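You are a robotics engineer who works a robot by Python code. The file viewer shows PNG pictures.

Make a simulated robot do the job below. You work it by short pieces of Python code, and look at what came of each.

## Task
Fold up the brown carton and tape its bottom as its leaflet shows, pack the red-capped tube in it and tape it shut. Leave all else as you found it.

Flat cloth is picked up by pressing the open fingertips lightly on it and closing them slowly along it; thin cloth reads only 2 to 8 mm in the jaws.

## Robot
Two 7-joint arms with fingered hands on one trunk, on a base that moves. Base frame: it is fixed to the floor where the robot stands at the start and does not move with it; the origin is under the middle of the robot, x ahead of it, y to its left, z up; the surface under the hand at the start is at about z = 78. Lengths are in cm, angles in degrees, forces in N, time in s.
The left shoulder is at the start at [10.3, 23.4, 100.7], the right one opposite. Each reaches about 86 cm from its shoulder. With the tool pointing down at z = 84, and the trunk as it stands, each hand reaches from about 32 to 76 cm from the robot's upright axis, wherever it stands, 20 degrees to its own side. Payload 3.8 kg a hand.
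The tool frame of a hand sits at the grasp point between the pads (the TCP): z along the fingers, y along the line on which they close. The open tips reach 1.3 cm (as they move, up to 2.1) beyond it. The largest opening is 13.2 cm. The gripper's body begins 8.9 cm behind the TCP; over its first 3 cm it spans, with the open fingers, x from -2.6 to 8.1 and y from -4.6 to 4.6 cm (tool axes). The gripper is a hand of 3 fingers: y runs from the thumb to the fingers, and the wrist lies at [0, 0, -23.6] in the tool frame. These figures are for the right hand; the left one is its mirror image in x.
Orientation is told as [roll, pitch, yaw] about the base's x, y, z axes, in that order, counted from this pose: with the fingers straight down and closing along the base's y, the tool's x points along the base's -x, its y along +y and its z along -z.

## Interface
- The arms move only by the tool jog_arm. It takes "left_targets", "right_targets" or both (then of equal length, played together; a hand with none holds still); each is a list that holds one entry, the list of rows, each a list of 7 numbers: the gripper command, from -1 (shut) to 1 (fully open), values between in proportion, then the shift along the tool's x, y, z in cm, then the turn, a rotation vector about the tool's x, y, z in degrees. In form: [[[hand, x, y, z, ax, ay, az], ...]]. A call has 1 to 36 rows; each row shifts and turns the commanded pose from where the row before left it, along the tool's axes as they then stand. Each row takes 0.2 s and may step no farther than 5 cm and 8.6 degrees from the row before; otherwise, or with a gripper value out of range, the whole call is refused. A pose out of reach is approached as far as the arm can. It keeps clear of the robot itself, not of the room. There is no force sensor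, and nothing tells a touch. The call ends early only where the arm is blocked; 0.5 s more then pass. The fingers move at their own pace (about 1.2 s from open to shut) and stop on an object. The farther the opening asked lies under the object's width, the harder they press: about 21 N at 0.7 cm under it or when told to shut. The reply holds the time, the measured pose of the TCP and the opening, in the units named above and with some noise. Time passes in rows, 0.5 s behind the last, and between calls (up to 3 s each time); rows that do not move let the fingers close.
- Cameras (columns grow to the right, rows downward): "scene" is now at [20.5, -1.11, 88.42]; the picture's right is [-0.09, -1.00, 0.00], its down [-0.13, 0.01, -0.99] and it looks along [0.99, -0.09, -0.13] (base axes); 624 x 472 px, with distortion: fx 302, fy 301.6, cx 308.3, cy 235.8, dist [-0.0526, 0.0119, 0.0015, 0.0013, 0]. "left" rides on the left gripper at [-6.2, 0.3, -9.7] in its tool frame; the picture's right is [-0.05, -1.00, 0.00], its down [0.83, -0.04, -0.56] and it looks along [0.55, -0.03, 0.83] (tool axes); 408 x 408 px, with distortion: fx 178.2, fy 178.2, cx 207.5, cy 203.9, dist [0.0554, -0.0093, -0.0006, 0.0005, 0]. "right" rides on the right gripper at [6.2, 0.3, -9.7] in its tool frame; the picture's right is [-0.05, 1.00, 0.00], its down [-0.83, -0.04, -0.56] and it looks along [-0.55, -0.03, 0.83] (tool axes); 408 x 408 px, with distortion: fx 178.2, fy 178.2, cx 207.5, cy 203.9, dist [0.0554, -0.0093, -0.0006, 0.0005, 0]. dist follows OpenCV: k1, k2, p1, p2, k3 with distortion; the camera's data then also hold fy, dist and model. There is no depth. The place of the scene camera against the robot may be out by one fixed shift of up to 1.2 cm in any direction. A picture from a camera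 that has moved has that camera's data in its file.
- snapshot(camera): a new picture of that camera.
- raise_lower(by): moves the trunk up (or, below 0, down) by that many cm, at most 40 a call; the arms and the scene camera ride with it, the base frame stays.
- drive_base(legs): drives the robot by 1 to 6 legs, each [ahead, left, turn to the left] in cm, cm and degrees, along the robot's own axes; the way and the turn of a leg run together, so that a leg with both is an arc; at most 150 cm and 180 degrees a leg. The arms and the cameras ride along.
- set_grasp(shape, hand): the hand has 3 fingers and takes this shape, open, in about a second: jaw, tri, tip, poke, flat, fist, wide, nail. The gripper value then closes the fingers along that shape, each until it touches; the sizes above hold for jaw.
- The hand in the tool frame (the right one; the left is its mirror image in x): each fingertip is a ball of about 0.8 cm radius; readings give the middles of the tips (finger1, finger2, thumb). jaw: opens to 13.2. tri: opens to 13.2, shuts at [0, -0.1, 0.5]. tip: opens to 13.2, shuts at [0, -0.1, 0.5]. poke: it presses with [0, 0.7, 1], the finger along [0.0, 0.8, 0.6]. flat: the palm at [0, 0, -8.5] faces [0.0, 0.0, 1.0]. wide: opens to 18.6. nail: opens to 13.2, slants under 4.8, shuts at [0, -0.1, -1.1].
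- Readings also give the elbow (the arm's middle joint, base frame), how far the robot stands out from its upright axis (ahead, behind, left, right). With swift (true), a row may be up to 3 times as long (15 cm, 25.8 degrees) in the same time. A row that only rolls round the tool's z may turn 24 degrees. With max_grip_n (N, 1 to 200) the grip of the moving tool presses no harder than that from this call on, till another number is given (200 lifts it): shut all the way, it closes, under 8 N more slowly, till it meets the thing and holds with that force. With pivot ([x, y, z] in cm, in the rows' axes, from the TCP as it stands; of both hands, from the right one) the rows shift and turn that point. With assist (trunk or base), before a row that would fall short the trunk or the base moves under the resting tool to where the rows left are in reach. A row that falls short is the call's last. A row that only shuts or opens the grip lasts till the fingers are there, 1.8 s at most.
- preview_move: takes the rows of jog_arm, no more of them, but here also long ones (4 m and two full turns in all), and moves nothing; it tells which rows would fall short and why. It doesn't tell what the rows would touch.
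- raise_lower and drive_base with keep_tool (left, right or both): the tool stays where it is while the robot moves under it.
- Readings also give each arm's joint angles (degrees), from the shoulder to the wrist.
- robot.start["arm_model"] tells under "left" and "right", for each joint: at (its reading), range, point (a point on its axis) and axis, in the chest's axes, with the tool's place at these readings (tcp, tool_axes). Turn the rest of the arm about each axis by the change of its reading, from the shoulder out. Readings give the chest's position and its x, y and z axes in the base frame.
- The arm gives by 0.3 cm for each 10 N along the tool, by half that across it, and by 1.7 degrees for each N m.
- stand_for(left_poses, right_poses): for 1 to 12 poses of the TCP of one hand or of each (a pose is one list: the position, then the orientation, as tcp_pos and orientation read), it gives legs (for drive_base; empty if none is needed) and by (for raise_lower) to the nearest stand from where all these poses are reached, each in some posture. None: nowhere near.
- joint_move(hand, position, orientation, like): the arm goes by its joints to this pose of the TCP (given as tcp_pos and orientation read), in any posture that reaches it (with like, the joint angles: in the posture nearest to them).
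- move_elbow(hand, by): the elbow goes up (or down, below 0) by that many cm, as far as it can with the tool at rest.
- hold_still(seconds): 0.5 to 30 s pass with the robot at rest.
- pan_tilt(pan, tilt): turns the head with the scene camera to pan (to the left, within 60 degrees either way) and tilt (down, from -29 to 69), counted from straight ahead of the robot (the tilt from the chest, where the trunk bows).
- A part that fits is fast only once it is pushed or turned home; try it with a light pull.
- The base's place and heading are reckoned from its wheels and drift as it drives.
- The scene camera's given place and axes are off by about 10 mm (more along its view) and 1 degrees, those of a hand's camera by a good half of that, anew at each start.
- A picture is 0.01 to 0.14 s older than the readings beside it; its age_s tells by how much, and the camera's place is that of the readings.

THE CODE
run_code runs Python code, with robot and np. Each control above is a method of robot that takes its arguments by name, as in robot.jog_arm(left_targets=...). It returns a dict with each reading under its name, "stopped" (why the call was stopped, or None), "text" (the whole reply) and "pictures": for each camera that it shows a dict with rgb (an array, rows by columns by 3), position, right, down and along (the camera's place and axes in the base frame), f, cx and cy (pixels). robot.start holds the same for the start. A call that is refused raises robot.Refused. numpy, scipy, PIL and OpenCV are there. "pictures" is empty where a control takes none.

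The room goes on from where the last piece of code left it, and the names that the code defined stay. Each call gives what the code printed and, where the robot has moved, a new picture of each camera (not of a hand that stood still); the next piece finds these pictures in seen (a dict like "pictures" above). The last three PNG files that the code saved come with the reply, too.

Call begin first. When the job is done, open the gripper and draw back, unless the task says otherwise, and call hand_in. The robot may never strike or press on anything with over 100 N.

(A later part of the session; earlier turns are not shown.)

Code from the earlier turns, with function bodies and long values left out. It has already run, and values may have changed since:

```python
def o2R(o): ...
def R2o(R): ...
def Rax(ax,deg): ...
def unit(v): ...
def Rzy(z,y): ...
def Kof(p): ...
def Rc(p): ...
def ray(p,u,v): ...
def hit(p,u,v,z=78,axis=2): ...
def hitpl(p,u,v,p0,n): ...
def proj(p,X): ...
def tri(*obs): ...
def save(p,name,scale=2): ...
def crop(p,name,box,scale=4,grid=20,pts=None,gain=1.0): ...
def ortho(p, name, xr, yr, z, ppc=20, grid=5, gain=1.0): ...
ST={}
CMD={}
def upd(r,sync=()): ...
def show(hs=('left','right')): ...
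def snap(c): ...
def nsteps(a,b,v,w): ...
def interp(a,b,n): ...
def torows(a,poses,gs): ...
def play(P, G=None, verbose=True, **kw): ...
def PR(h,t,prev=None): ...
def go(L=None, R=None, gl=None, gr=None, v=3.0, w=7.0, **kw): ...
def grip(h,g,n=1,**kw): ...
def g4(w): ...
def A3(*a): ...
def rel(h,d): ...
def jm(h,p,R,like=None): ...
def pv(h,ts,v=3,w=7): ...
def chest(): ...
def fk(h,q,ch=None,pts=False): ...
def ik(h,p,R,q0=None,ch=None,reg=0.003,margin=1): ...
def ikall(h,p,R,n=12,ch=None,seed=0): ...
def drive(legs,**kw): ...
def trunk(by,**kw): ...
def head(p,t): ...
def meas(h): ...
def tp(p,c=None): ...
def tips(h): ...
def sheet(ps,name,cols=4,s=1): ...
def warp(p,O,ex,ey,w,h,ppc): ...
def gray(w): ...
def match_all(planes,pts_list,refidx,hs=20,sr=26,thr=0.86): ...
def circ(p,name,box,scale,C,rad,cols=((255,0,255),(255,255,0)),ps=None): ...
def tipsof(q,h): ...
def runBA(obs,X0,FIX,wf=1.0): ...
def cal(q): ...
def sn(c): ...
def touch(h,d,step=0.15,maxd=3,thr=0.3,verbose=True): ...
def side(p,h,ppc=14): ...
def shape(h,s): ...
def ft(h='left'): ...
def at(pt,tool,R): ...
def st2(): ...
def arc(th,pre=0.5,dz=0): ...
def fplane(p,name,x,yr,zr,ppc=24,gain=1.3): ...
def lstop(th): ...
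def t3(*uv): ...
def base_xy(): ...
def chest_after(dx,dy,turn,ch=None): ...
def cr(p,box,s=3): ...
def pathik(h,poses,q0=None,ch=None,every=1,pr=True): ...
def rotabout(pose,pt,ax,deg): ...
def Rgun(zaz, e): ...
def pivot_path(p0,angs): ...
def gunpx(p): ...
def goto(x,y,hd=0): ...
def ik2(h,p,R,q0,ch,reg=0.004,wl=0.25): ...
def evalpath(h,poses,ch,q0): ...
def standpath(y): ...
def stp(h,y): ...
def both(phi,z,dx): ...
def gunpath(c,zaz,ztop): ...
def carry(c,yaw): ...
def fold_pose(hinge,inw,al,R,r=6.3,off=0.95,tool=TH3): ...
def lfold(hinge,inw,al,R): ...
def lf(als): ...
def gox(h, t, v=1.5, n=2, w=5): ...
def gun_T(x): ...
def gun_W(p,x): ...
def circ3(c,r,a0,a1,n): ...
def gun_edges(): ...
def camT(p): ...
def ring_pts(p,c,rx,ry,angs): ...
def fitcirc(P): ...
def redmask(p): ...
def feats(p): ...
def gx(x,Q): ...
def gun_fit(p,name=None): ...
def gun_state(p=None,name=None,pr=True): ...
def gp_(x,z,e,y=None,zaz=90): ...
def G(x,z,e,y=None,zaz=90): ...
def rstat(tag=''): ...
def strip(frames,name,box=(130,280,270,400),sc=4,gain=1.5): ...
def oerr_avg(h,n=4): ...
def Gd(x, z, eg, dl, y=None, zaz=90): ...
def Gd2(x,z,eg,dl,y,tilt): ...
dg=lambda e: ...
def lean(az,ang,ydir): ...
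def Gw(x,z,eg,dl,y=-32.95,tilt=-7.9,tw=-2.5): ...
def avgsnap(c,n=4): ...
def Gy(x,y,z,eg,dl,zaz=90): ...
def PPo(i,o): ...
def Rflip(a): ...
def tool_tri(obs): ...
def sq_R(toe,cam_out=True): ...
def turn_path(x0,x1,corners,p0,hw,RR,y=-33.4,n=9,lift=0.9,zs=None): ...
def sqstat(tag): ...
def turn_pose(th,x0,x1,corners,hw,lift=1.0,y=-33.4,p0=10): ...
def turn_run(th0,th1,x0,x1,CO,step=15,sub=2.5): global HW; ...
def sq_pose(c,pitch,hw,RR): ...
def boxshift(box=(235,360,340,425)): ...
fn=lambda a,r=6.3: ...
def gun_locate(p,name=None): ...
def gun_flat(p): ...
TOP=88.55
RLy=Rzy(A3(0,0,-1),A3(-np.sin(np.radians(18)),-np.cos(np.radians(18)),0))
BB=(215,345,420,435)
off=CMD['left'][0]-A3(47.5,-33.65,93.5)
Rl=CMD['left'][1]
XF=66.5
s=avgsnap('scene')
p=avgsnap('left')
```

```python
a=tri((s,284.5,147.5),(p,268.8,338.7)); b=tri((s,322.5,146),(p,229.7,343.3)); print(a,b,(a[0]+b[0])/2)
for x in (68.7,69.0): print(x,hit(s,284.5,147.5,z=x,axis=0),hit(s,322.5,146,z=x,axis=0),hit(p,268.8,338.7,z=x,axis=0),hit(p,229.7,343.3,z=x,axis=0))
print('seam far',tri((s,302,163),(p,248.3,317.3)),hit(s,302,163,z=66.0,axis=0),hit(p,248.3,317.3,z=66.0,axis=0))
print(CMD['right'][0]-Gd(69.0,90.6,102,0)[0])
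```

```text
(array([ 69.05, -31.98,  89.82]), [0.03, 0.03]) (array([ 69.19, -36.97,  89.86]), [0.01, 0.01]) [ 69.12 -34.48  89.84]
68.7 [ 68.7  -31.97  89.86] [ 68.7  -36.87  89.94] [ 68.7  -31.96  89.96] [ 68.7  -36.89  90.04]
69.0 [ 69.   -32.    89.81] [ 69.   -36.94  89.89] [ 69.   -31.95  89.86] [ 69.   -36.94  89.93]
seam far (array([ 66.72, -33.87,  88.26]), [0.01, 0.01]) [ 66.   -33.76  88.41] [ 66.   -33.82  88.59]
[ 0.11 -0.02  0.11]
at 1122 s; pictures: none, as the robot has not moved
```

```python
YS=-33.3; ZW=TOP-5.6-0.45
go(R=[Gd(69.0,90.6,102,0),Gd(69.0,ZW,102,0)],v=1.5,verbose=False)
p_a=rstat('down'); print(oerr_avg('right',2))
ref=snap('scene')
go(R=Gd(XF+1.25,ZW,102,0),v=0.5,verbose=False); rstat('touch')
fr=[p_a]
for dl in (-6,-12,-16,-19):
    go(R=Gd(XF+1.2,ZW,102,dl),v=0.5,w=2.5,verbose=False); fr.append(rstat(str(dl)))
print(oerr_avg('right',2),boxshift(BB))
strip([fr[0],fr[-1]],'r.png',box=(110,290,270,408),sc=4,gain=1.8)
```

```text
down rot [0.2 2.6 0.5] sh [-0.35  0.06  0.11] roller [ 68.56 -33.38  82.44] ax [ 0.    1.   -0.01] perr [-0.08 -0.02 -0.06] oerr [ 0.1 -0.   0.2] w 1.74 | L [ 47.5  -33.85  89.89]
(array([ 0.11, -0.07,  0.23]), array([-0.03, -0.01, -0.08]))
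touch rot [ 0.8  2.4 -0.9] sh [-0.35  0.06  0.12] roller [ 67.79 -33.46  82.19] ax [-0.01  1.   -0.01] perr [-0.09 -0.01 -0.11] oerr [ 0.1 -0.1  0. ] w 1.74 | L [ 47.5  -33.86  89.89]
-6 rot [ 2.   2.8 -6.9] sh [-0.33  0.16  0.09] roller [ 67.84 -33.4   82.14] ax [-0.02  1.   -0.  ] perr [-0.03  0.01 -0.14] oerr [-0.3 -0.1 -0.6] w 1.75 | L [ 47.51 -33.84  89.93]
-12 rot [  2.1   3.5 -12.4] sh [-0.35  0.22  0.02] roller [ 67.71 -33.16  82.07] ax [-0.02  1.    0.02] perr [ 0.05  0.06 -0.2 ] oerr [ 0.1 -0.1 -1. ] w 1.81 | L [ 47.5  -33.83  89.92]
-16 rot [  3.1   3.8 -16.1] sh [-0.1   0.25 -0.22] roller [ 67.7  -33.17  82.47] ax [-0.04  1.    0.03] perr [ 0.05  0.16 -0.05] oerr [ 0.3 -0.1 -1.4] w 1.81 | L [ 47.51 -33.84  89.91]
-19 rot [  3.9   4.6 -19.1] sh [-0.01  0.33 -0.33] roller [ 67.72 -33.16  82.48] ax [-0.04  1.    0.04] perr [ 0.1   0.03 -0.11] oerr [-0.2 -0.2 -1.3] w 1.87 | L [ 47.51 -33.84  89.91]
(array([-0.15, -0.18, -1.26]), array([ 0.1 ,  0.02, -0.1 ])) ((0, 0), 1.0)
at 1131 s; pictures: scene, right, r.png
```

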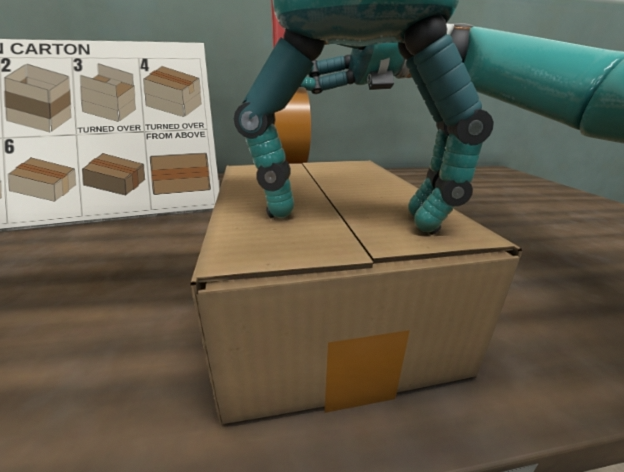

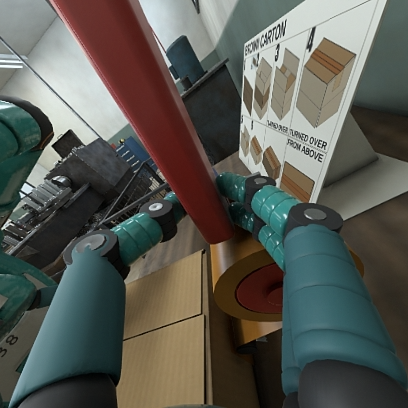

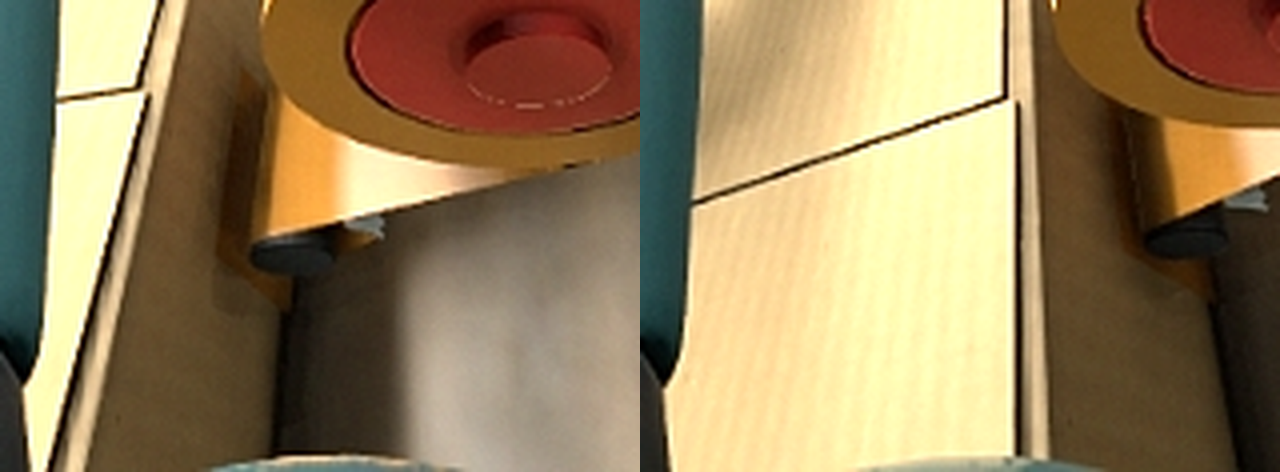

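```python
fr=[]
for z in (ZW+1.5,ZW+3.0,ZW+4.3):
    go(R=Gd(XF+1.2,z,102,-19),v=0.35,verbose=False); fr.append(rstat('%.1f'%z))
print(oerr_avg('right',2),boxshift(BB))
strip(fr,'r.png',box=(170,290,290,408),sc=4,gain=2.0)
```

```text
84.0 rot [  3.7   5.2 -19.3] sh [ 0.01  0.33 -0.34] roller [ 67.68 -32.99  83.96] ax [-0.03  1.    0.05] perr [ 0.07  0.02 -0.16] oerr [-0.2 -0.2 -1.1] w 1.84 | L [ 47.5  -33.83  89.91]
85.5 rot [  3.9   5.1 -19.3] sh [ 0.02  0.33 -0.35] roller [ 67.72 -33.08  85.5 ] ax [-0.03  1.    0.05] perr [ 0.09 -0.05 -0.12] oerr [-0.  -0.2 -1.1] w 1.84 | L [ 47.5  -33.86  89.93]
86.8 rot [  4.    5.2 -19.4] sh [ 0.    0.33 -0.35] roller [ 67.79 -32.86  86.81] ax [-0.03  1.    0.05] perr [ 0.12  0.12 -0.07] oerr [-0.1 -0.1 -1.2] w 1.84 | L [ 47.51 -33.85  89.89]
(array([-0.14, -0.14, -1.15]), array([ 0.11,  0.12, -0.05])) ((0, 0), 1.0)
at 1136 s; pictures: scene, right, r.png
```

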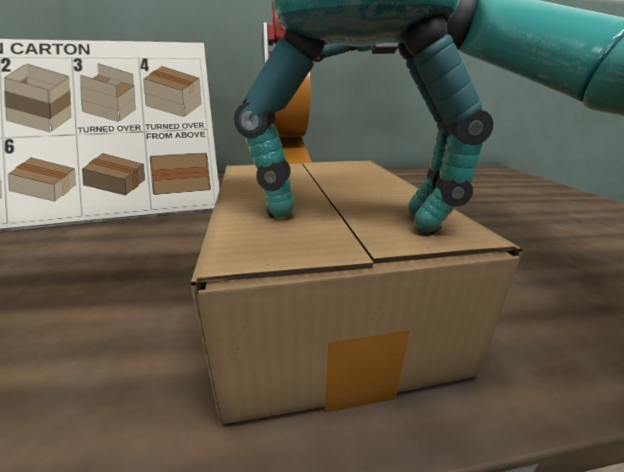

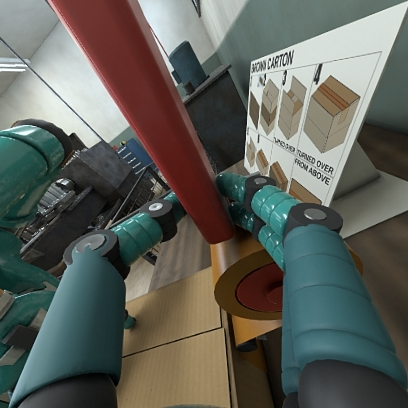

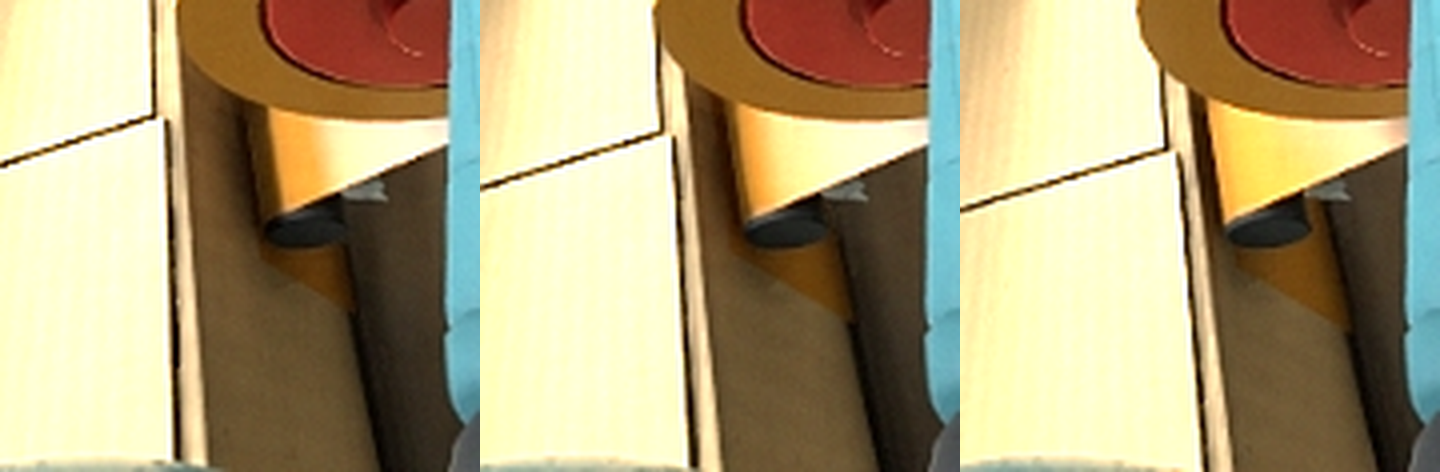

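```python
fr=[]
for x,z,dl in [(XF+1.2,87.3,-19),(XF+1.2,87.5,-14),(XF+1.15,88.0,-12),(XF+0.9,88.6,-11),(XF+0.5,89.2,-10),(XF-0.2,89.6,-9)]:
    go(R=Gd(x,z,102,dl),v=0.35,w=2,verbose=False); fr.append(rstat('%.1f %.1f %d'%(x,z,dl)))
print(oerr_avg('right',2),boxshift(BB))
strip(fr[1::2],'r.png',box=(150,290,270,408),sc=4,gain=1.6)
p=avgsnap('left'); crop(p,'l.png',(190,280,320,390),scale=8,grid=10,gain=1.2)
```

```text
67.7 87.3 -19 rot [  3.9   5.3 -19.3] sh [ 0.04  0.31 -0.38] roller [ 67.77 -32.91  87.25] ax [-0.03  1.    0.05] perr [ 0.1   0.08 -0.18] oerr [-0.3 -0.1 -1.2] w 1.88 | L [ 47.51 -33.84  89.91]
67.7 87.5 -14 rot [  1.5   3.7 -15.5] sh [-0.1   0.3  -0.24] roller [ 67.84 -33.35  87.44] ax [-0.01  1.    0.01] perr [-0.03  0.04 -0.01] oerr [-0.1 -0.2 -0.3] w 1.85 | L [ 47.51 -33.84  89.91]
67.7 88.0 -12 rot [  1.4   3.1 -13.6] sh [-0.26  0.27 -0.17] roller [ 67.85 -33.43  87.78] ax [-0.  1.  0.] perr [ 0.05  0.03 -0.03] oerr [-0.4  0.  -0.2] w 1.85 | L [ 47.5  -33.86  89.92]
67.4 88.6 -11 rot [  1.3   2.8 -13.4] sh [-0.2   0.25 -0.19] roller [ 67.69 -33.64  88.26] ax [-0.  1. -0.] perr [-0.06 -0.   -0.14] oerr [-0.2 -0.1  0.1] w 1.85 | L [ 47.51 -33.84  89.92]
67.0 89.2 -10 rot [  2.2   2.7 -11.9] sh [-0.38  0.18 -0.11] roller [ 67.09 -33.74  88.83] ax [-0.02  1.    0.01] perr [ 0.03 -0.21 -0.11] oerr [0.  0.2 0.2] w 1.84 | L [ 47.51 -33.84  89.89]
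66.3 89.6 -9 rot [  1.1   3.2 -12.1] sh [-0.2   0.2  -0.21] roller [ 66.97 -33.65  89.34] ax [-0.01  1.    0.  ] perr [-0.02 -0.12  0.02] oerr [ 0.  -0.1 -0.1] w 1.84 | L [ 47.51 -33.83  89.89]
(array([-0.01, -0.05, -0.11]), array([-0.03, -0.14,  0.02])) ((0, 2), 0.99)
at 1142 s; pictures: scene, right, r.png, l.png
```

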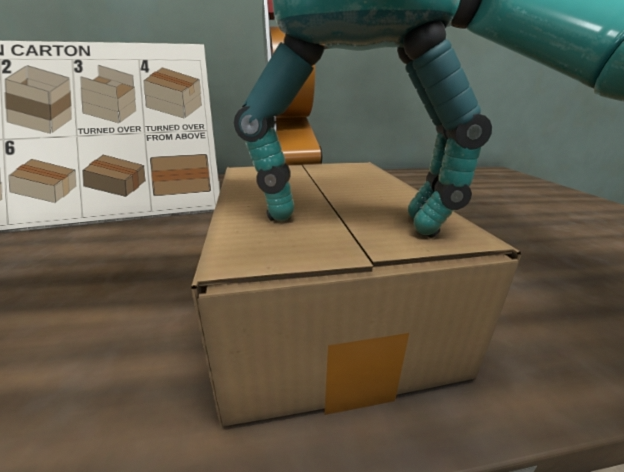

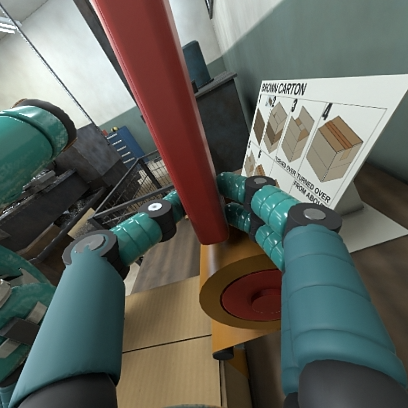

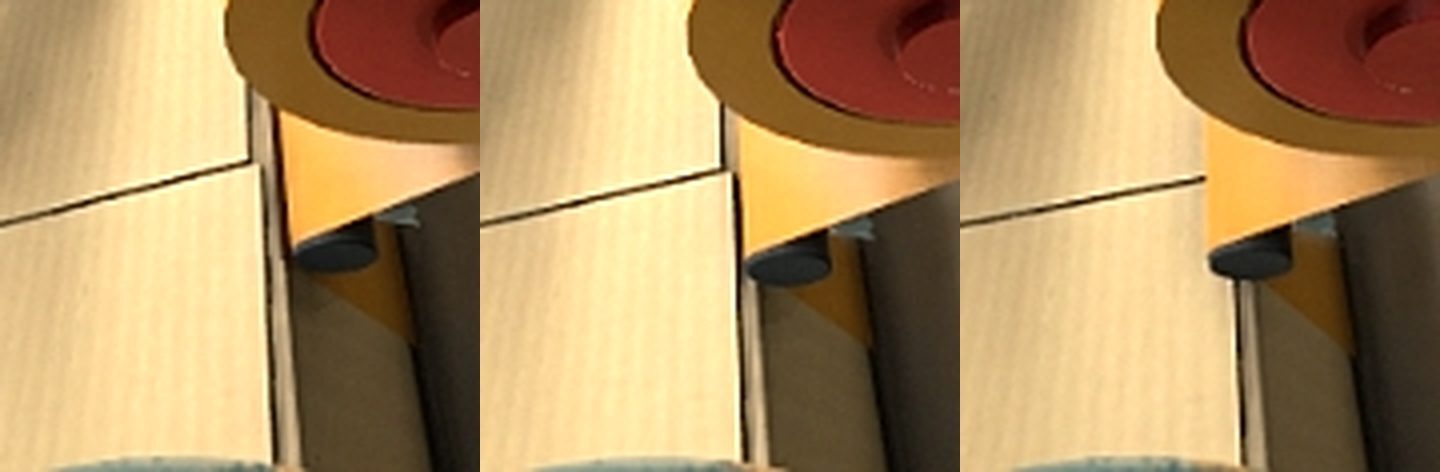

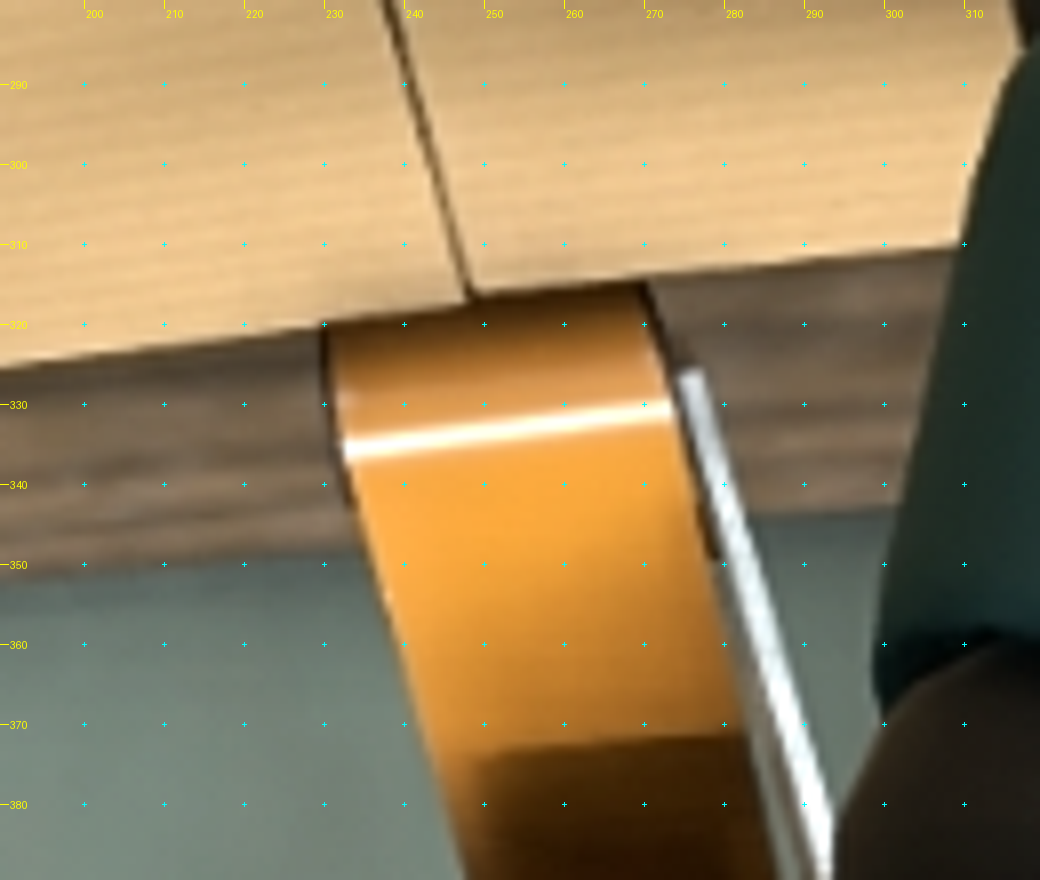

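```python
fr=[]
for x,z,eg,dl in [(65.6,89.65,103,-11.5),(65.1,89.5,105,-11),(65.0,89.25,105,-9),(65.0,89.2,105,-5),(65.0,89.2,105,-1)]:
    go(R=Gd(x,z,eg,dl),v=0.35,w=2,verbose=False); fr.append(rstat('%.1f %.1f %d'%(x,z,dl)))
print(oerr_avg('right',2),boxshift(BB))
strip([fr[1],fr[-1]],'r.png',box=(140,290,270,408),sc=5,gain=1.6)
p=avgsnap('left'); crop(p,'l.png',(190,280,320,390),scale=8,grid=10,gain=1.2)
```

```text
65.6 89.7 -11 rot [  1.8   3.4 -16. ] sh [ 0.03  0.2  -0.38] roller [ 67.04 -33.58  89.43] ax [-0.02  1.    0.02] perr [ 0.08 -0.03  0.08] oerr [ 0.1  0.1 -1. ] w 1.84 | L [ 47.5  -33.86  89.93]
65.1 89.5 -11 rot [  2.6   3.7 -16.8] sh [ 0.09  0.18 -0.45] roller [ 67.11 -33.52  89.26] ax [-0.02  1.    0.03] perr [ 0.13 -0.06  0.21] oerr [-0.2  0.3 -1.2] w 1.78 | L [ 47.51 -33.84  89.91]
65.0 89.2 -9 rot [  1.7   3.3 -15.6] sh [ 0.08  0.18 -0.4 ] roller [ 67.15 -33.59  89.2 ] ax [-0.01  1.    0.02] perr [ 0.14 -0.06  0.44] oerr [ 0.1  0.4 -0.6] w 1.79 | L [ 47.51 -33.83  89.92]
65.0 89.2 -5 rot [  0.9   3.1 -14.2] sh [-0.01  0.2  -0.33] roller [ 67.9  -33.66  88.49] ax [-0.01  1.    0.01] perr [ 0.13 -0.03  0.1 ] oerr [ 0.2  0.  -0. ] w 1.74 | L [ 47.51 -33.83  89.92]
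65.0 89.2 -1 rot [ -0.4   3.1 -10.6] sh [-0.17  0.13 -0.22] roller [ 67.87 -33.6   88.08] ax [ 0.02  1.   -0.  ] perr [-0.   -0.08 -0.12] oerr [-0.1 -0.   0.1] w 1.69 | L [ 47.51 -33.83  89.9 ]
(array([-0.08, -0.04,  0.12]), array([-0.  , -0.06, -0.13])) ((0, 2), 0.99)
at 1148 s; pictures: scene, right, r.png, l.png
```

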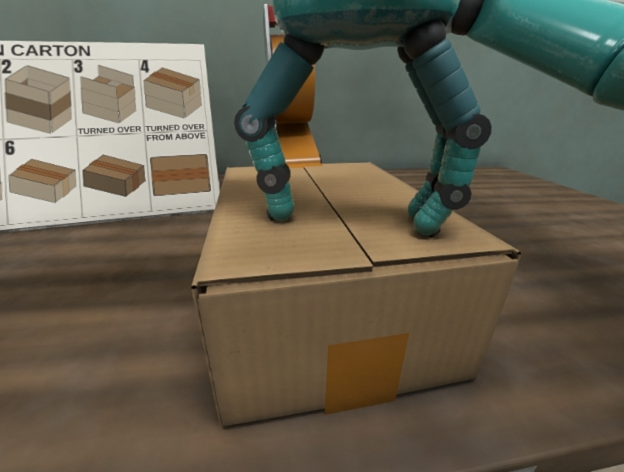

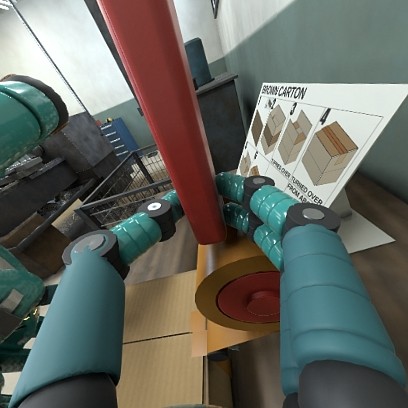

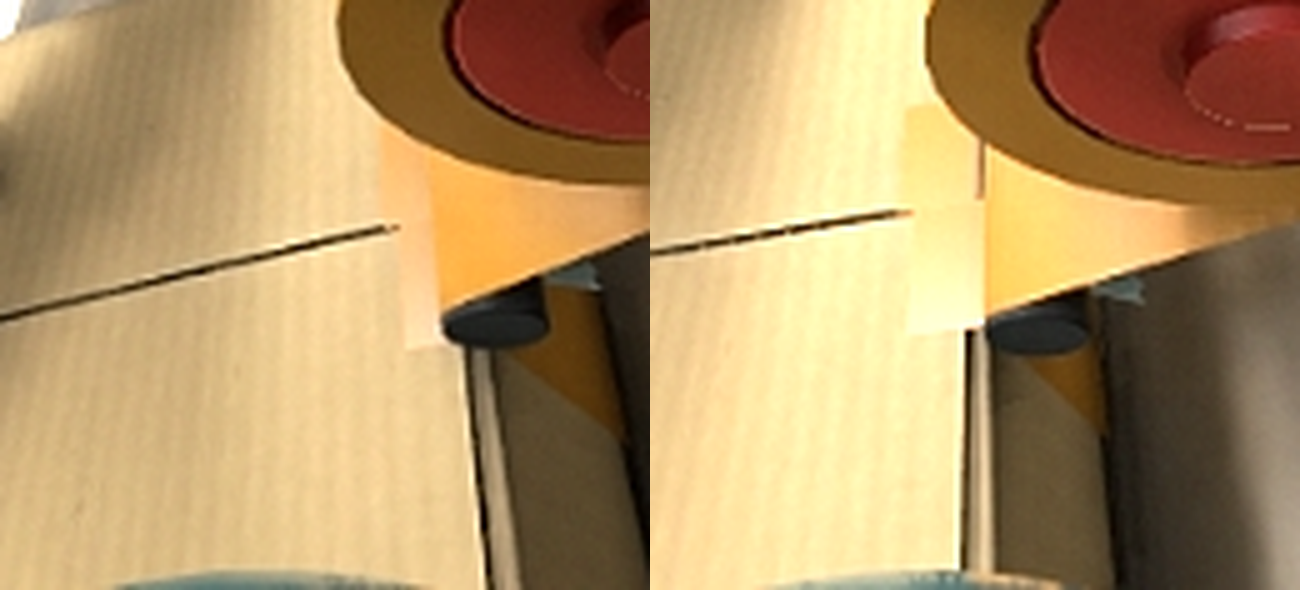

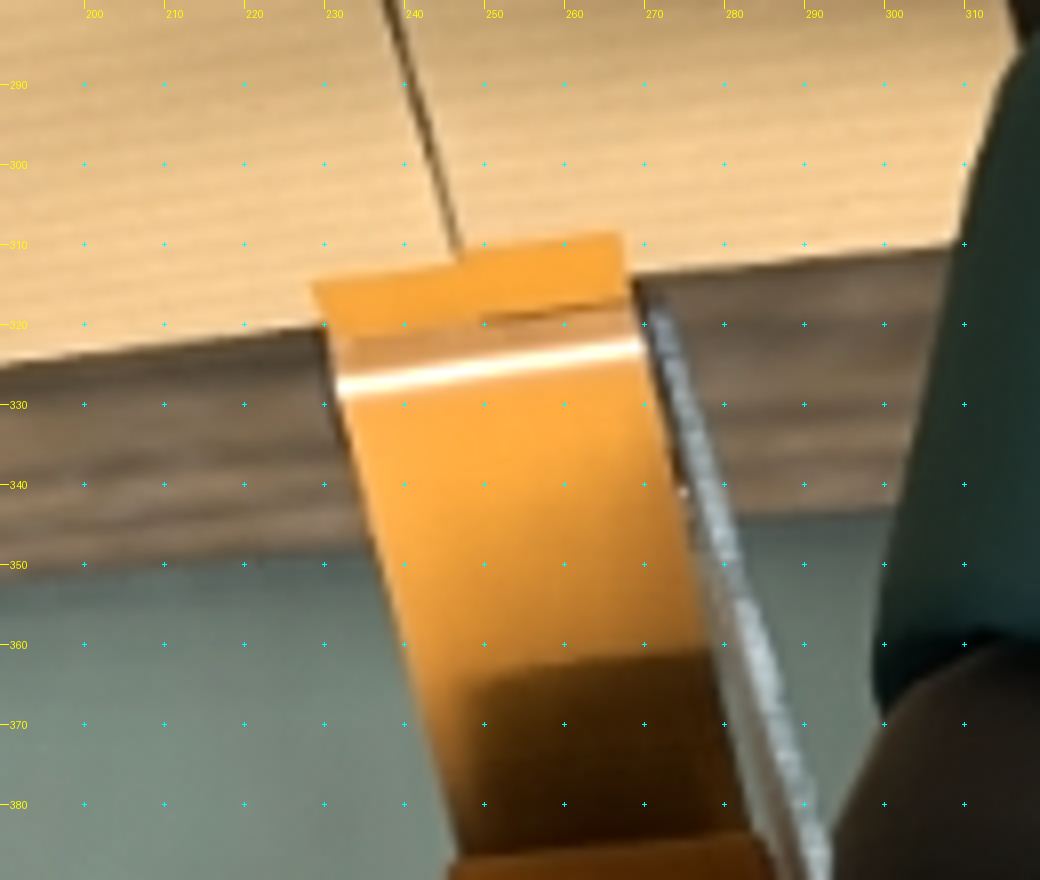

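```python
fr=[]
for x,z,eg,dl in [(67.9,90.4,97,-10.5),(64.6,90.4,105,-10.5),(64.6,89.3,105,-10),(64.6,89.15,105,-5),(64.6,89.1,105,0)]:
    go(R=Gd(x,z,eg,dl),v=0.5,w=2,verbose=False); fr.append(rstat('%.1f %.1f %d'%(x,z,dl)))
    if z<89.5 and gun_state(fr[-1],pr=False)[1][0]>66: print('too near the edge'); break
print(oerr_avg('right',2),boxshift(BB))
strip([fr[1],fr[-1]],'r.png',box=(140,290,270,408),sc=5,gain=1.3)
p=avgsnap('left'); crop(p,'l.png',(190,270,320,380),scale=8,grid=10,gain=1.2)
```

```text
67.9 90.4 -10 rot [-0.5  3.1 -9. ] sh [-0.24  0.11 -0.16] roller [ 66.85 -33.5   90.52] ax [ 0.02  1.   -0.  ] perr [-0.1  -0.08 -0.07] oerr [ 0.1 -0.1  0. ] w 1.69 | L [ 47.52 -33.84  89.91]
64.6 90.4 -10 rot [-0.7  3.3 -9.3] sh [-0.24  0.12 -0.17] roller [ 63.83 -33.39  90.64] ax [ 0.03  1.   -0.01] perr [ 0.01 -0.02 -0.02] oerr [-0.1 -0.1 -0.1] w 1.69 | L [ 47.51 -33.84  89.91]
64.6 89.3 -10 rot [-0.5  3.2 -7.8] sh [-0.45  0.1   0.  ] roller [ 63.46 -33.25  89.54] ax [ 0.03  1.   -0.01] perr [0.03 0.01 0.02] oerr [-0.1 -0.2 -0.1] w 1.74 | L [ 47.51 -33.84  89.91]
64.6 89.2 -5 rot [ 0.5  3.1 -2. ] sh [-0.74  0.07  0.15] roller [ 63.22 -33.25  89.1 ] ax [ 0.01  1.   -0.  ] perr [ 0.08 -0.04 -0.14] oerr [ 0.  -0.2  0.4] w 1.74 | L [ 47.51 -33.84  89.91]
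64.6 89.1 0 rot [1.1 2.7 3.4] sh [-0.8  -0.02  0.12] roller [ 63.17 -33.28  89.12] ax [-0.  1.  0.] perr [-0.03  0.01 -0.02] oerr [-0.2  0.2  0.2] w 1.74 | L [ 47.52 -33.84  89.9 ]
(array([-0.13,  0.12,  0.24]), array([-0.04,  0.04, -0.04])) ((0, 2), 0.99)
at 1154 s; pictures: scene, right, r.png, l.png
```

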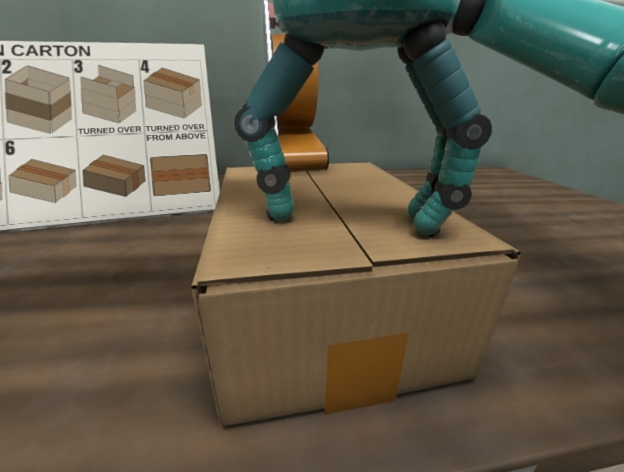

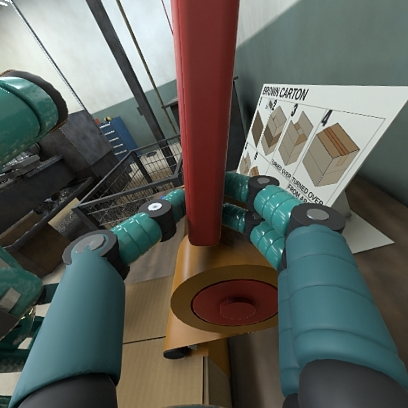

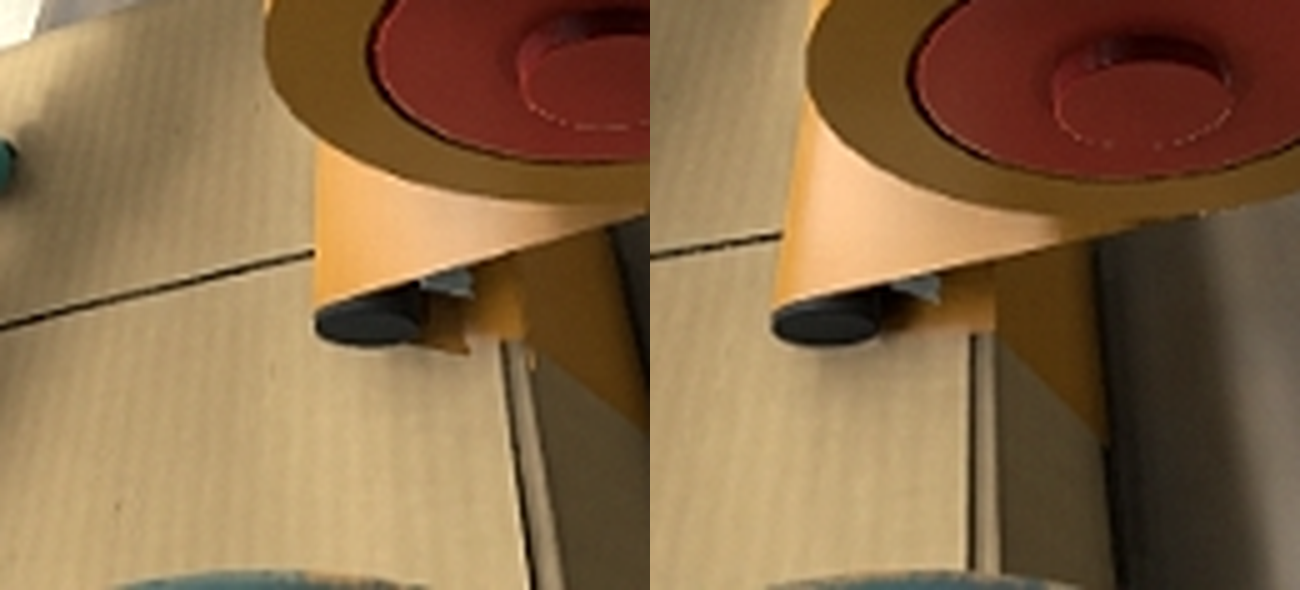

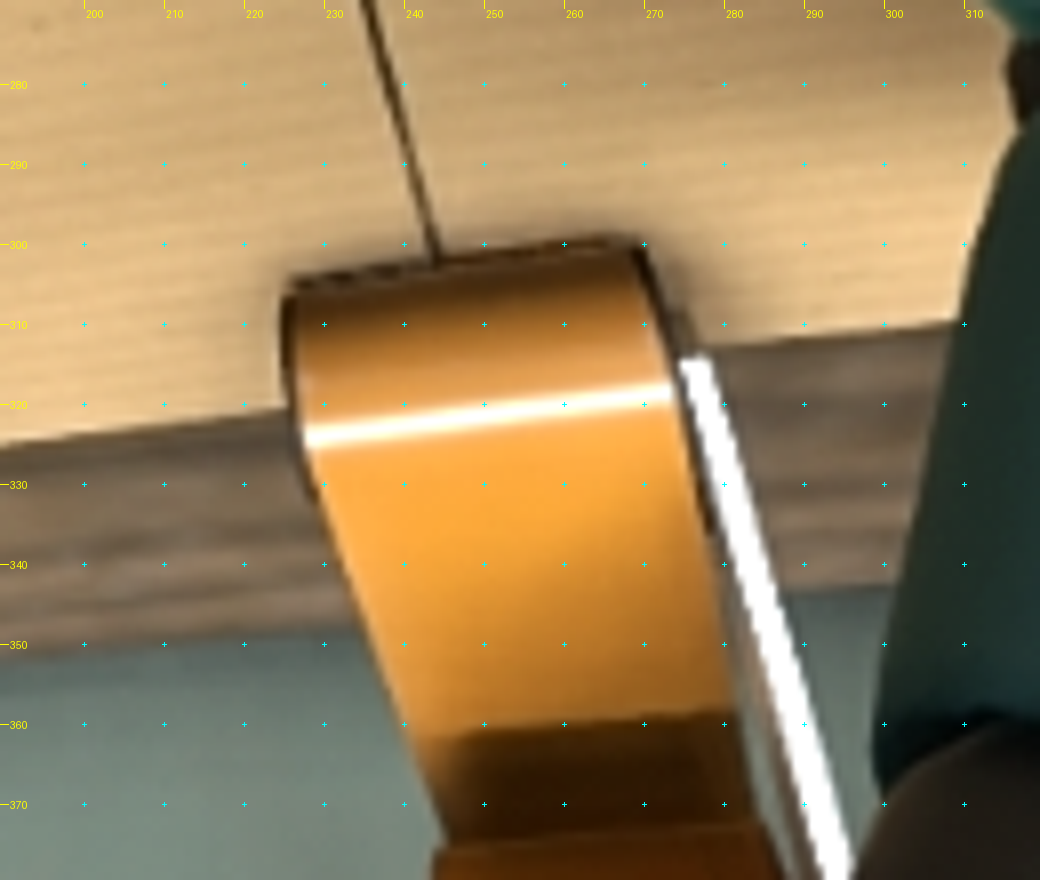

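```python
YS=-33.4; fr=[]
for x,z,eg,dl in [(64.6,89.15,105,5),(63,89.15,105,7),(61,89.15,105,7),(59,89.15,105,7)]:
    go(R=Gd(x,z,eg,dl),v=0.4,w=2,verbose=False); fr.append(rstat('%.1f %.1f %d'%(x,z,dl)))
print(oerr_avg('right',3),boxshift(BB))
strip([fr[1],fr[-1]],'r.png',box=(140,290,280,408),sc=5,gain=1.5)
```

```text
64.6 89.2 5 rot [1.4 3.5 8.5] sh [-0.75 -0.1   0.1 ] roller [ 63.24 -33.37  89.18] ax [-0.01  1.    0.01] perr [-0.06 -0.1  -0.05] oerr [-0.   0.   0.4] w 1.69 | L [ 47.51 -33.83  89.91]
63.0 89.2 7 rot [1.6 3.2 9.5] sh [-0.72 -0.09  0.08] roller [ 62.1  -33.46  89.22] ax [-0.01  1.    0.01] perr [ 0.13 -0.09  0.07] oerr [-0.3 -0.   0.8] w 1.7 | L [ 47.51 -33.82  89.89]
61.0 89.2 7 rot [1.4 3.2 9.8] sh [-0.74 -0.08  0.1 ] roller [ 59.95 -33.37  89.25] ax [-0.01  1.    0.01] perr [-0.03 -0.03  0.12] oerr [-0.2  0.   0.5] w 1.7 | L [ 47.51 -33.84  89.88]
59.0 89.2 7 rot [ 1.5  3.7 10. ] sh [-0.78 -0.07  0.12] roller [ 57.86 -33.37  89.15] ax [-0.01  1.    0.02] perr [ 0.01 -0.16  0.  ] oerr [-0.1 -0.   0.7] w 1.68 | L [ 47.51 -33.83  89.93]
(array([-0.1,  0. ,  0.7]), array([ 0.01, -0.17, -0.  ])) ((0, 0), 1.0)
at 1162 s; pictures: scene, right, r.png
```

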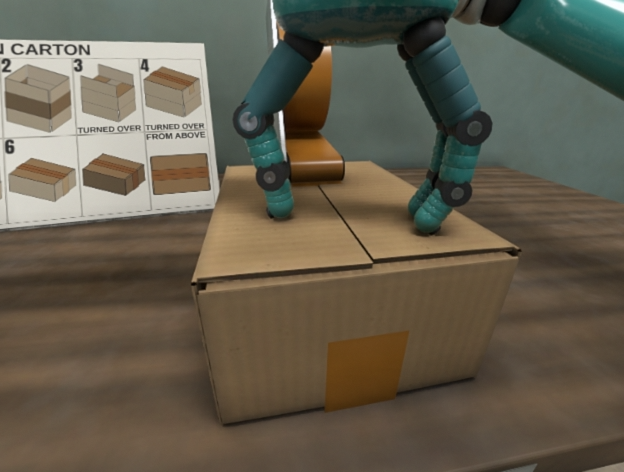

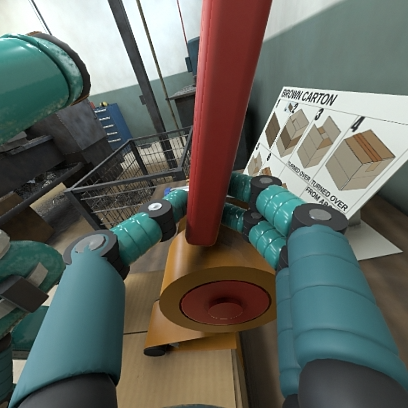

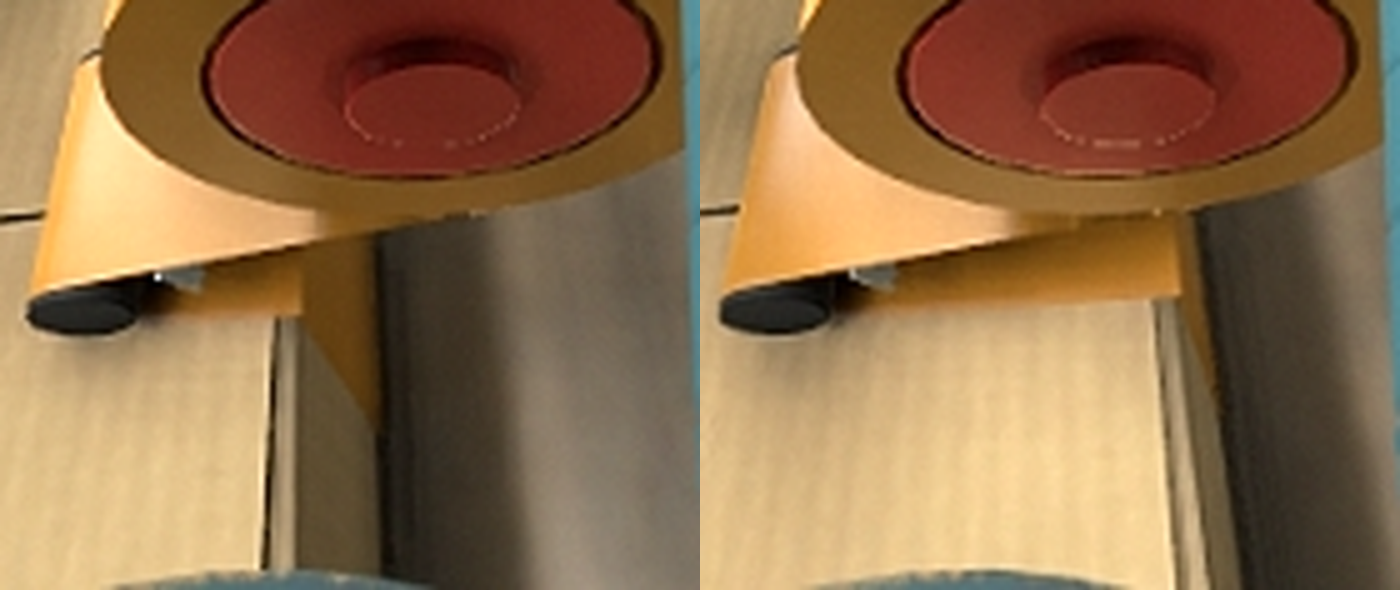

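```python
fr=[]
for x,z,eg,dl in [(57,89.15,105,7),(55,89.15,105,7)]:
    go(R=Gd(x,z,eg,dl),v=0.4,w=2,verbose=False); fr.append(rstat('%.1f %.1f %d'%(x,z,dl)))
p=avgsnap('left'); crop(p,'l.png',(150,170,340,360),scale=5,grid=10,gain=1.2)
go(L=rel('left',A3(0,0,1.2)),v=0.4,verbose=False)
go(L=[(A3(46.5,-31,94),RLy),(A3(45,-20,99),RLy)],v=2,verbose=False)
rstat('left off'); print(boxshift(BB))
s=avgsnap('scene'); crop(s,'s.png',(160,110,560,440),scale=3,grid=0,gain=1.2)
```

```text
57.0 89.2 7 rot [ 2.   3.9 10.5] sh [-0.74 -0.11  0.08] roller [ 55.74 -33.26  89.14] ax [-0.01  1.    0.02] perr [ 0.04 -0.04 -0.12] oerr [-0.2 -0.1  0.7] w 1.66 | L [ 47.51 -33.83  89.89]
55.0 89.2 7 rot [ 2.8  4.  10.7] sh [-0.71 -0.12  0.06] roller [ 53.58 -33.29  89.27] ax [-0.03  1.    0.03] perr [-0.08 -0.01 -0.05] oerr [-0.1 -0.   0.6] w 1.6 | L [ 47.51 -33.83  89.91]
left off rot [ 2.8  4.  10.7] sh [-0.7  -0.12  0.05] roller [ 53.51 -33.3   89.32] ax [-0.03  1.    0.02] perr [-0.09 -0.02 -0.04] oerr [-0.3 -0.1  0.8] w 1.6 | L [ 44.96 -20.12  99.06]
((0, 1), 0.99)
at 1168 s; pictures: scene, right, left, l.png, s.png
```

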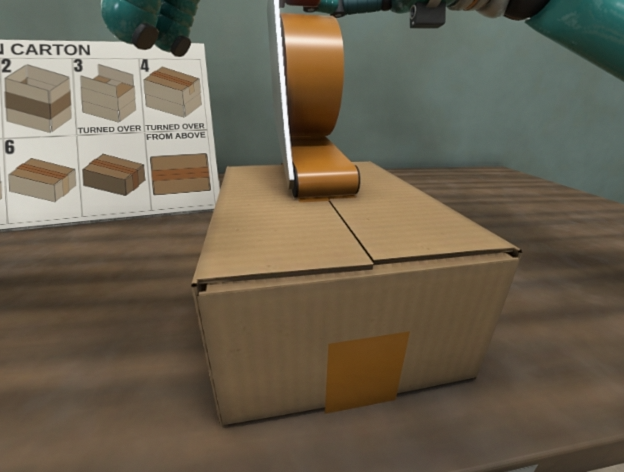

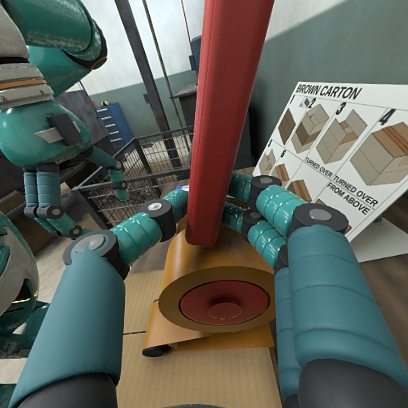

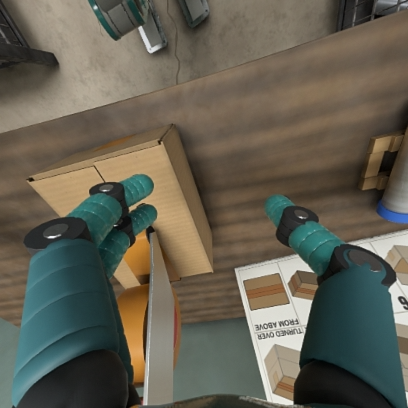

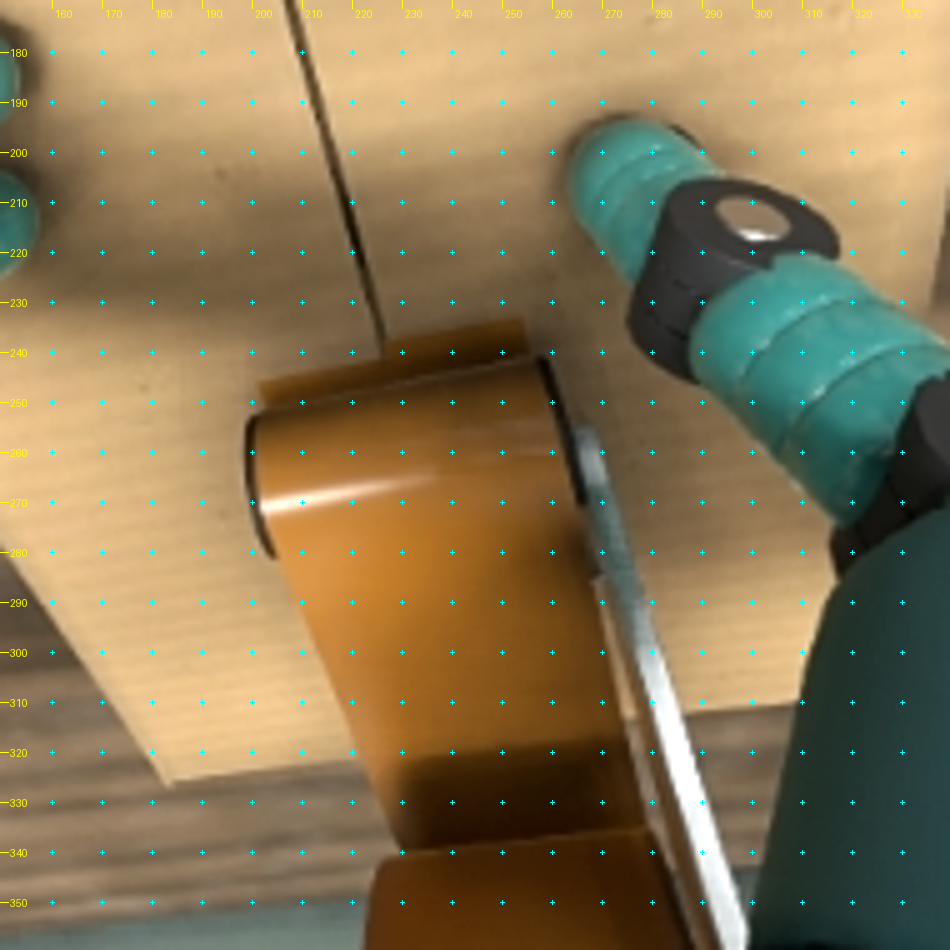

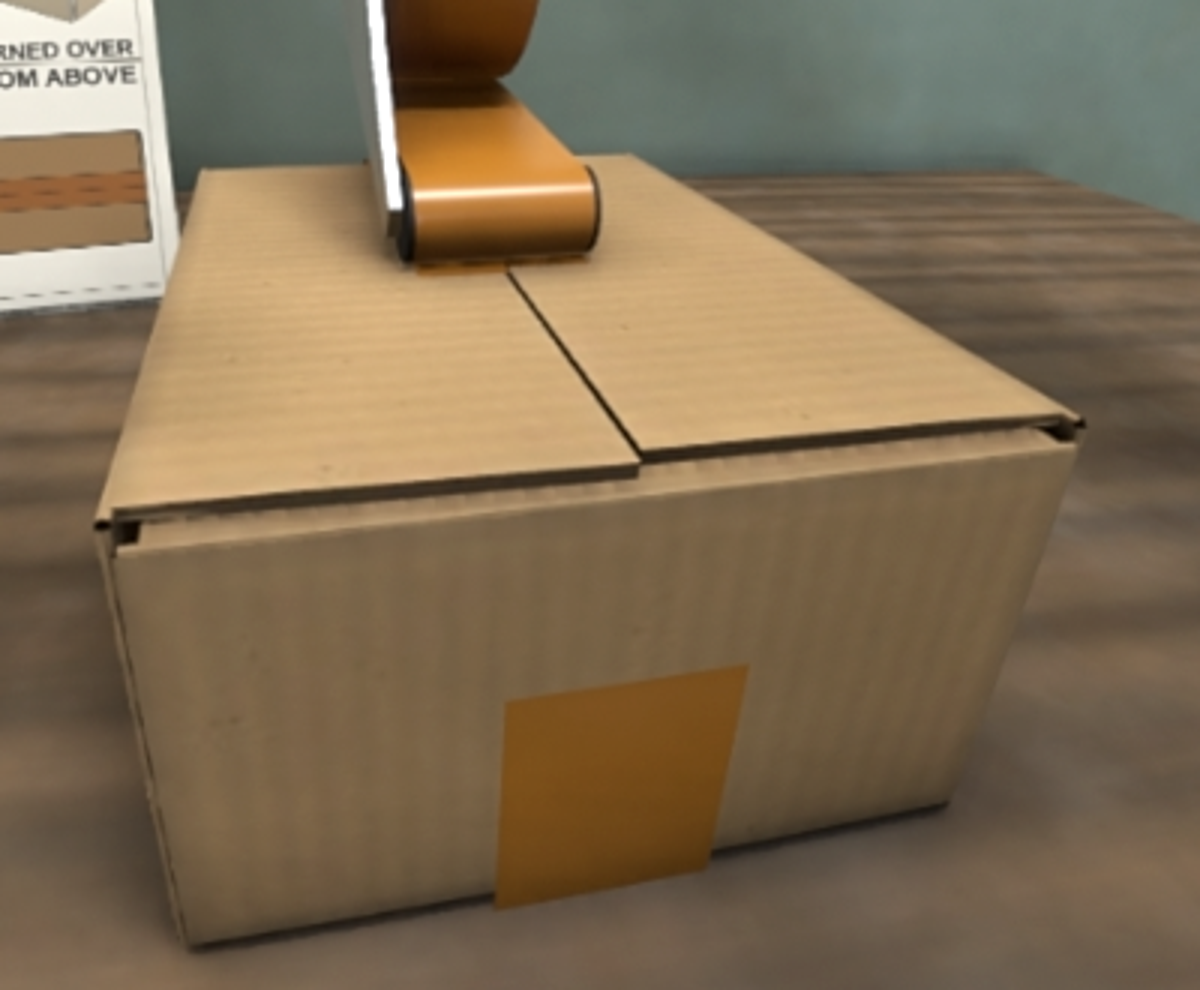

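```python
fr=[]
for x,z,eg,dl in [(53,89.15,105,7),(51,89.15,105,7.5),(49,89.15,105,7.5),(47,89.15,105,7.5)]:
    go(R=Gd(x,z,eg,dl),v=0.4,w=2,verbose=False); fr.append(rstat('%.1f %.1f %d'%(x,z,dl)))
print(boxshift(BB)); show()
s=avgsnap('scene'); crop(s,'s.png',(160,110,560,440),scale=3,grid=0,gain=1.2)
p=avgsnap('right'); ortho(p,'r.png',(40,70),(-45,-24),88.55,ppc=30,grid=2,gain=1.3)
```

```text
53.0 89.2 7 rot [ 2.4  4.  11. ] sh [-0.74 -0.12  0.1 ] roller [ 51.49 -33.29  89.27] ax [-0.02  1.    0.02] perr [-0.02 -0.06 -0.09] oerr [-0.1 -0.1  0.8] w 1.59 | L [ 44.99 -20.1   99.06]
51.0 89.2 7 rot [ 2.3  4.1 11.2] sh [-0.71 -0.11  0.07] roller [ 49.67 -33.31  89.25] ax [-0.02  1.    0.02] perr [ 0.07 -0.1  -0.11] oerr [-0.3 -0.1  0.9] w 1.59 | L [ 44.98 -20.1   99.06]
49.0 89.2 7 rot [ 2.5  4.  11. ] sh [-0.73 -0.11  0.09] roller [ 47.58 -33.34  89.37] ax [-0.02  1.    0.02] perr [-0.1  -0.09  0.08] oerr [-0.2 -0.1  0.8] w 1.59 | L [ 44.99 -20.1   99.06]
47.0 89.2 7 rot [ 2.3  4.2 11. ] sh [-0.75 -0.11  0.1 ] roller [ 45.64 -33.21  89.25] ax [-0.02  1.    0.03] perr [-0.05 -0.04 -0.01] oerr [-0.1 -0.1  0.7] w 1.59 | L [ 44.99 -20.1   99.06]
((0, 1), 0.99)
L p [ 44.99 -20.1   99.06] z [-0.  0. -1.] y [-0.31 -0.95  0.  ] w 7.45 err [-0.01 -0.1   0.06] [ 0.1  0.2 -0. ] q [125.6, 46.6, -75.7, 114.6, -71.0, 87.7, 157.9]
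R p [ 55.11 -33.5  106.46] z [ 0.    1.   -0.05] y [ 0.99 -0.01 -0.14] w 1.59 err [-0.05 -0.04 -0.01] [-0.1  0.7 -0.1] q [36.5, 56.1, 6.0, 117.6, 126.6, -56.7, 49.9]
at 1173 s; pictures: scene, right, s.png, r.png
```

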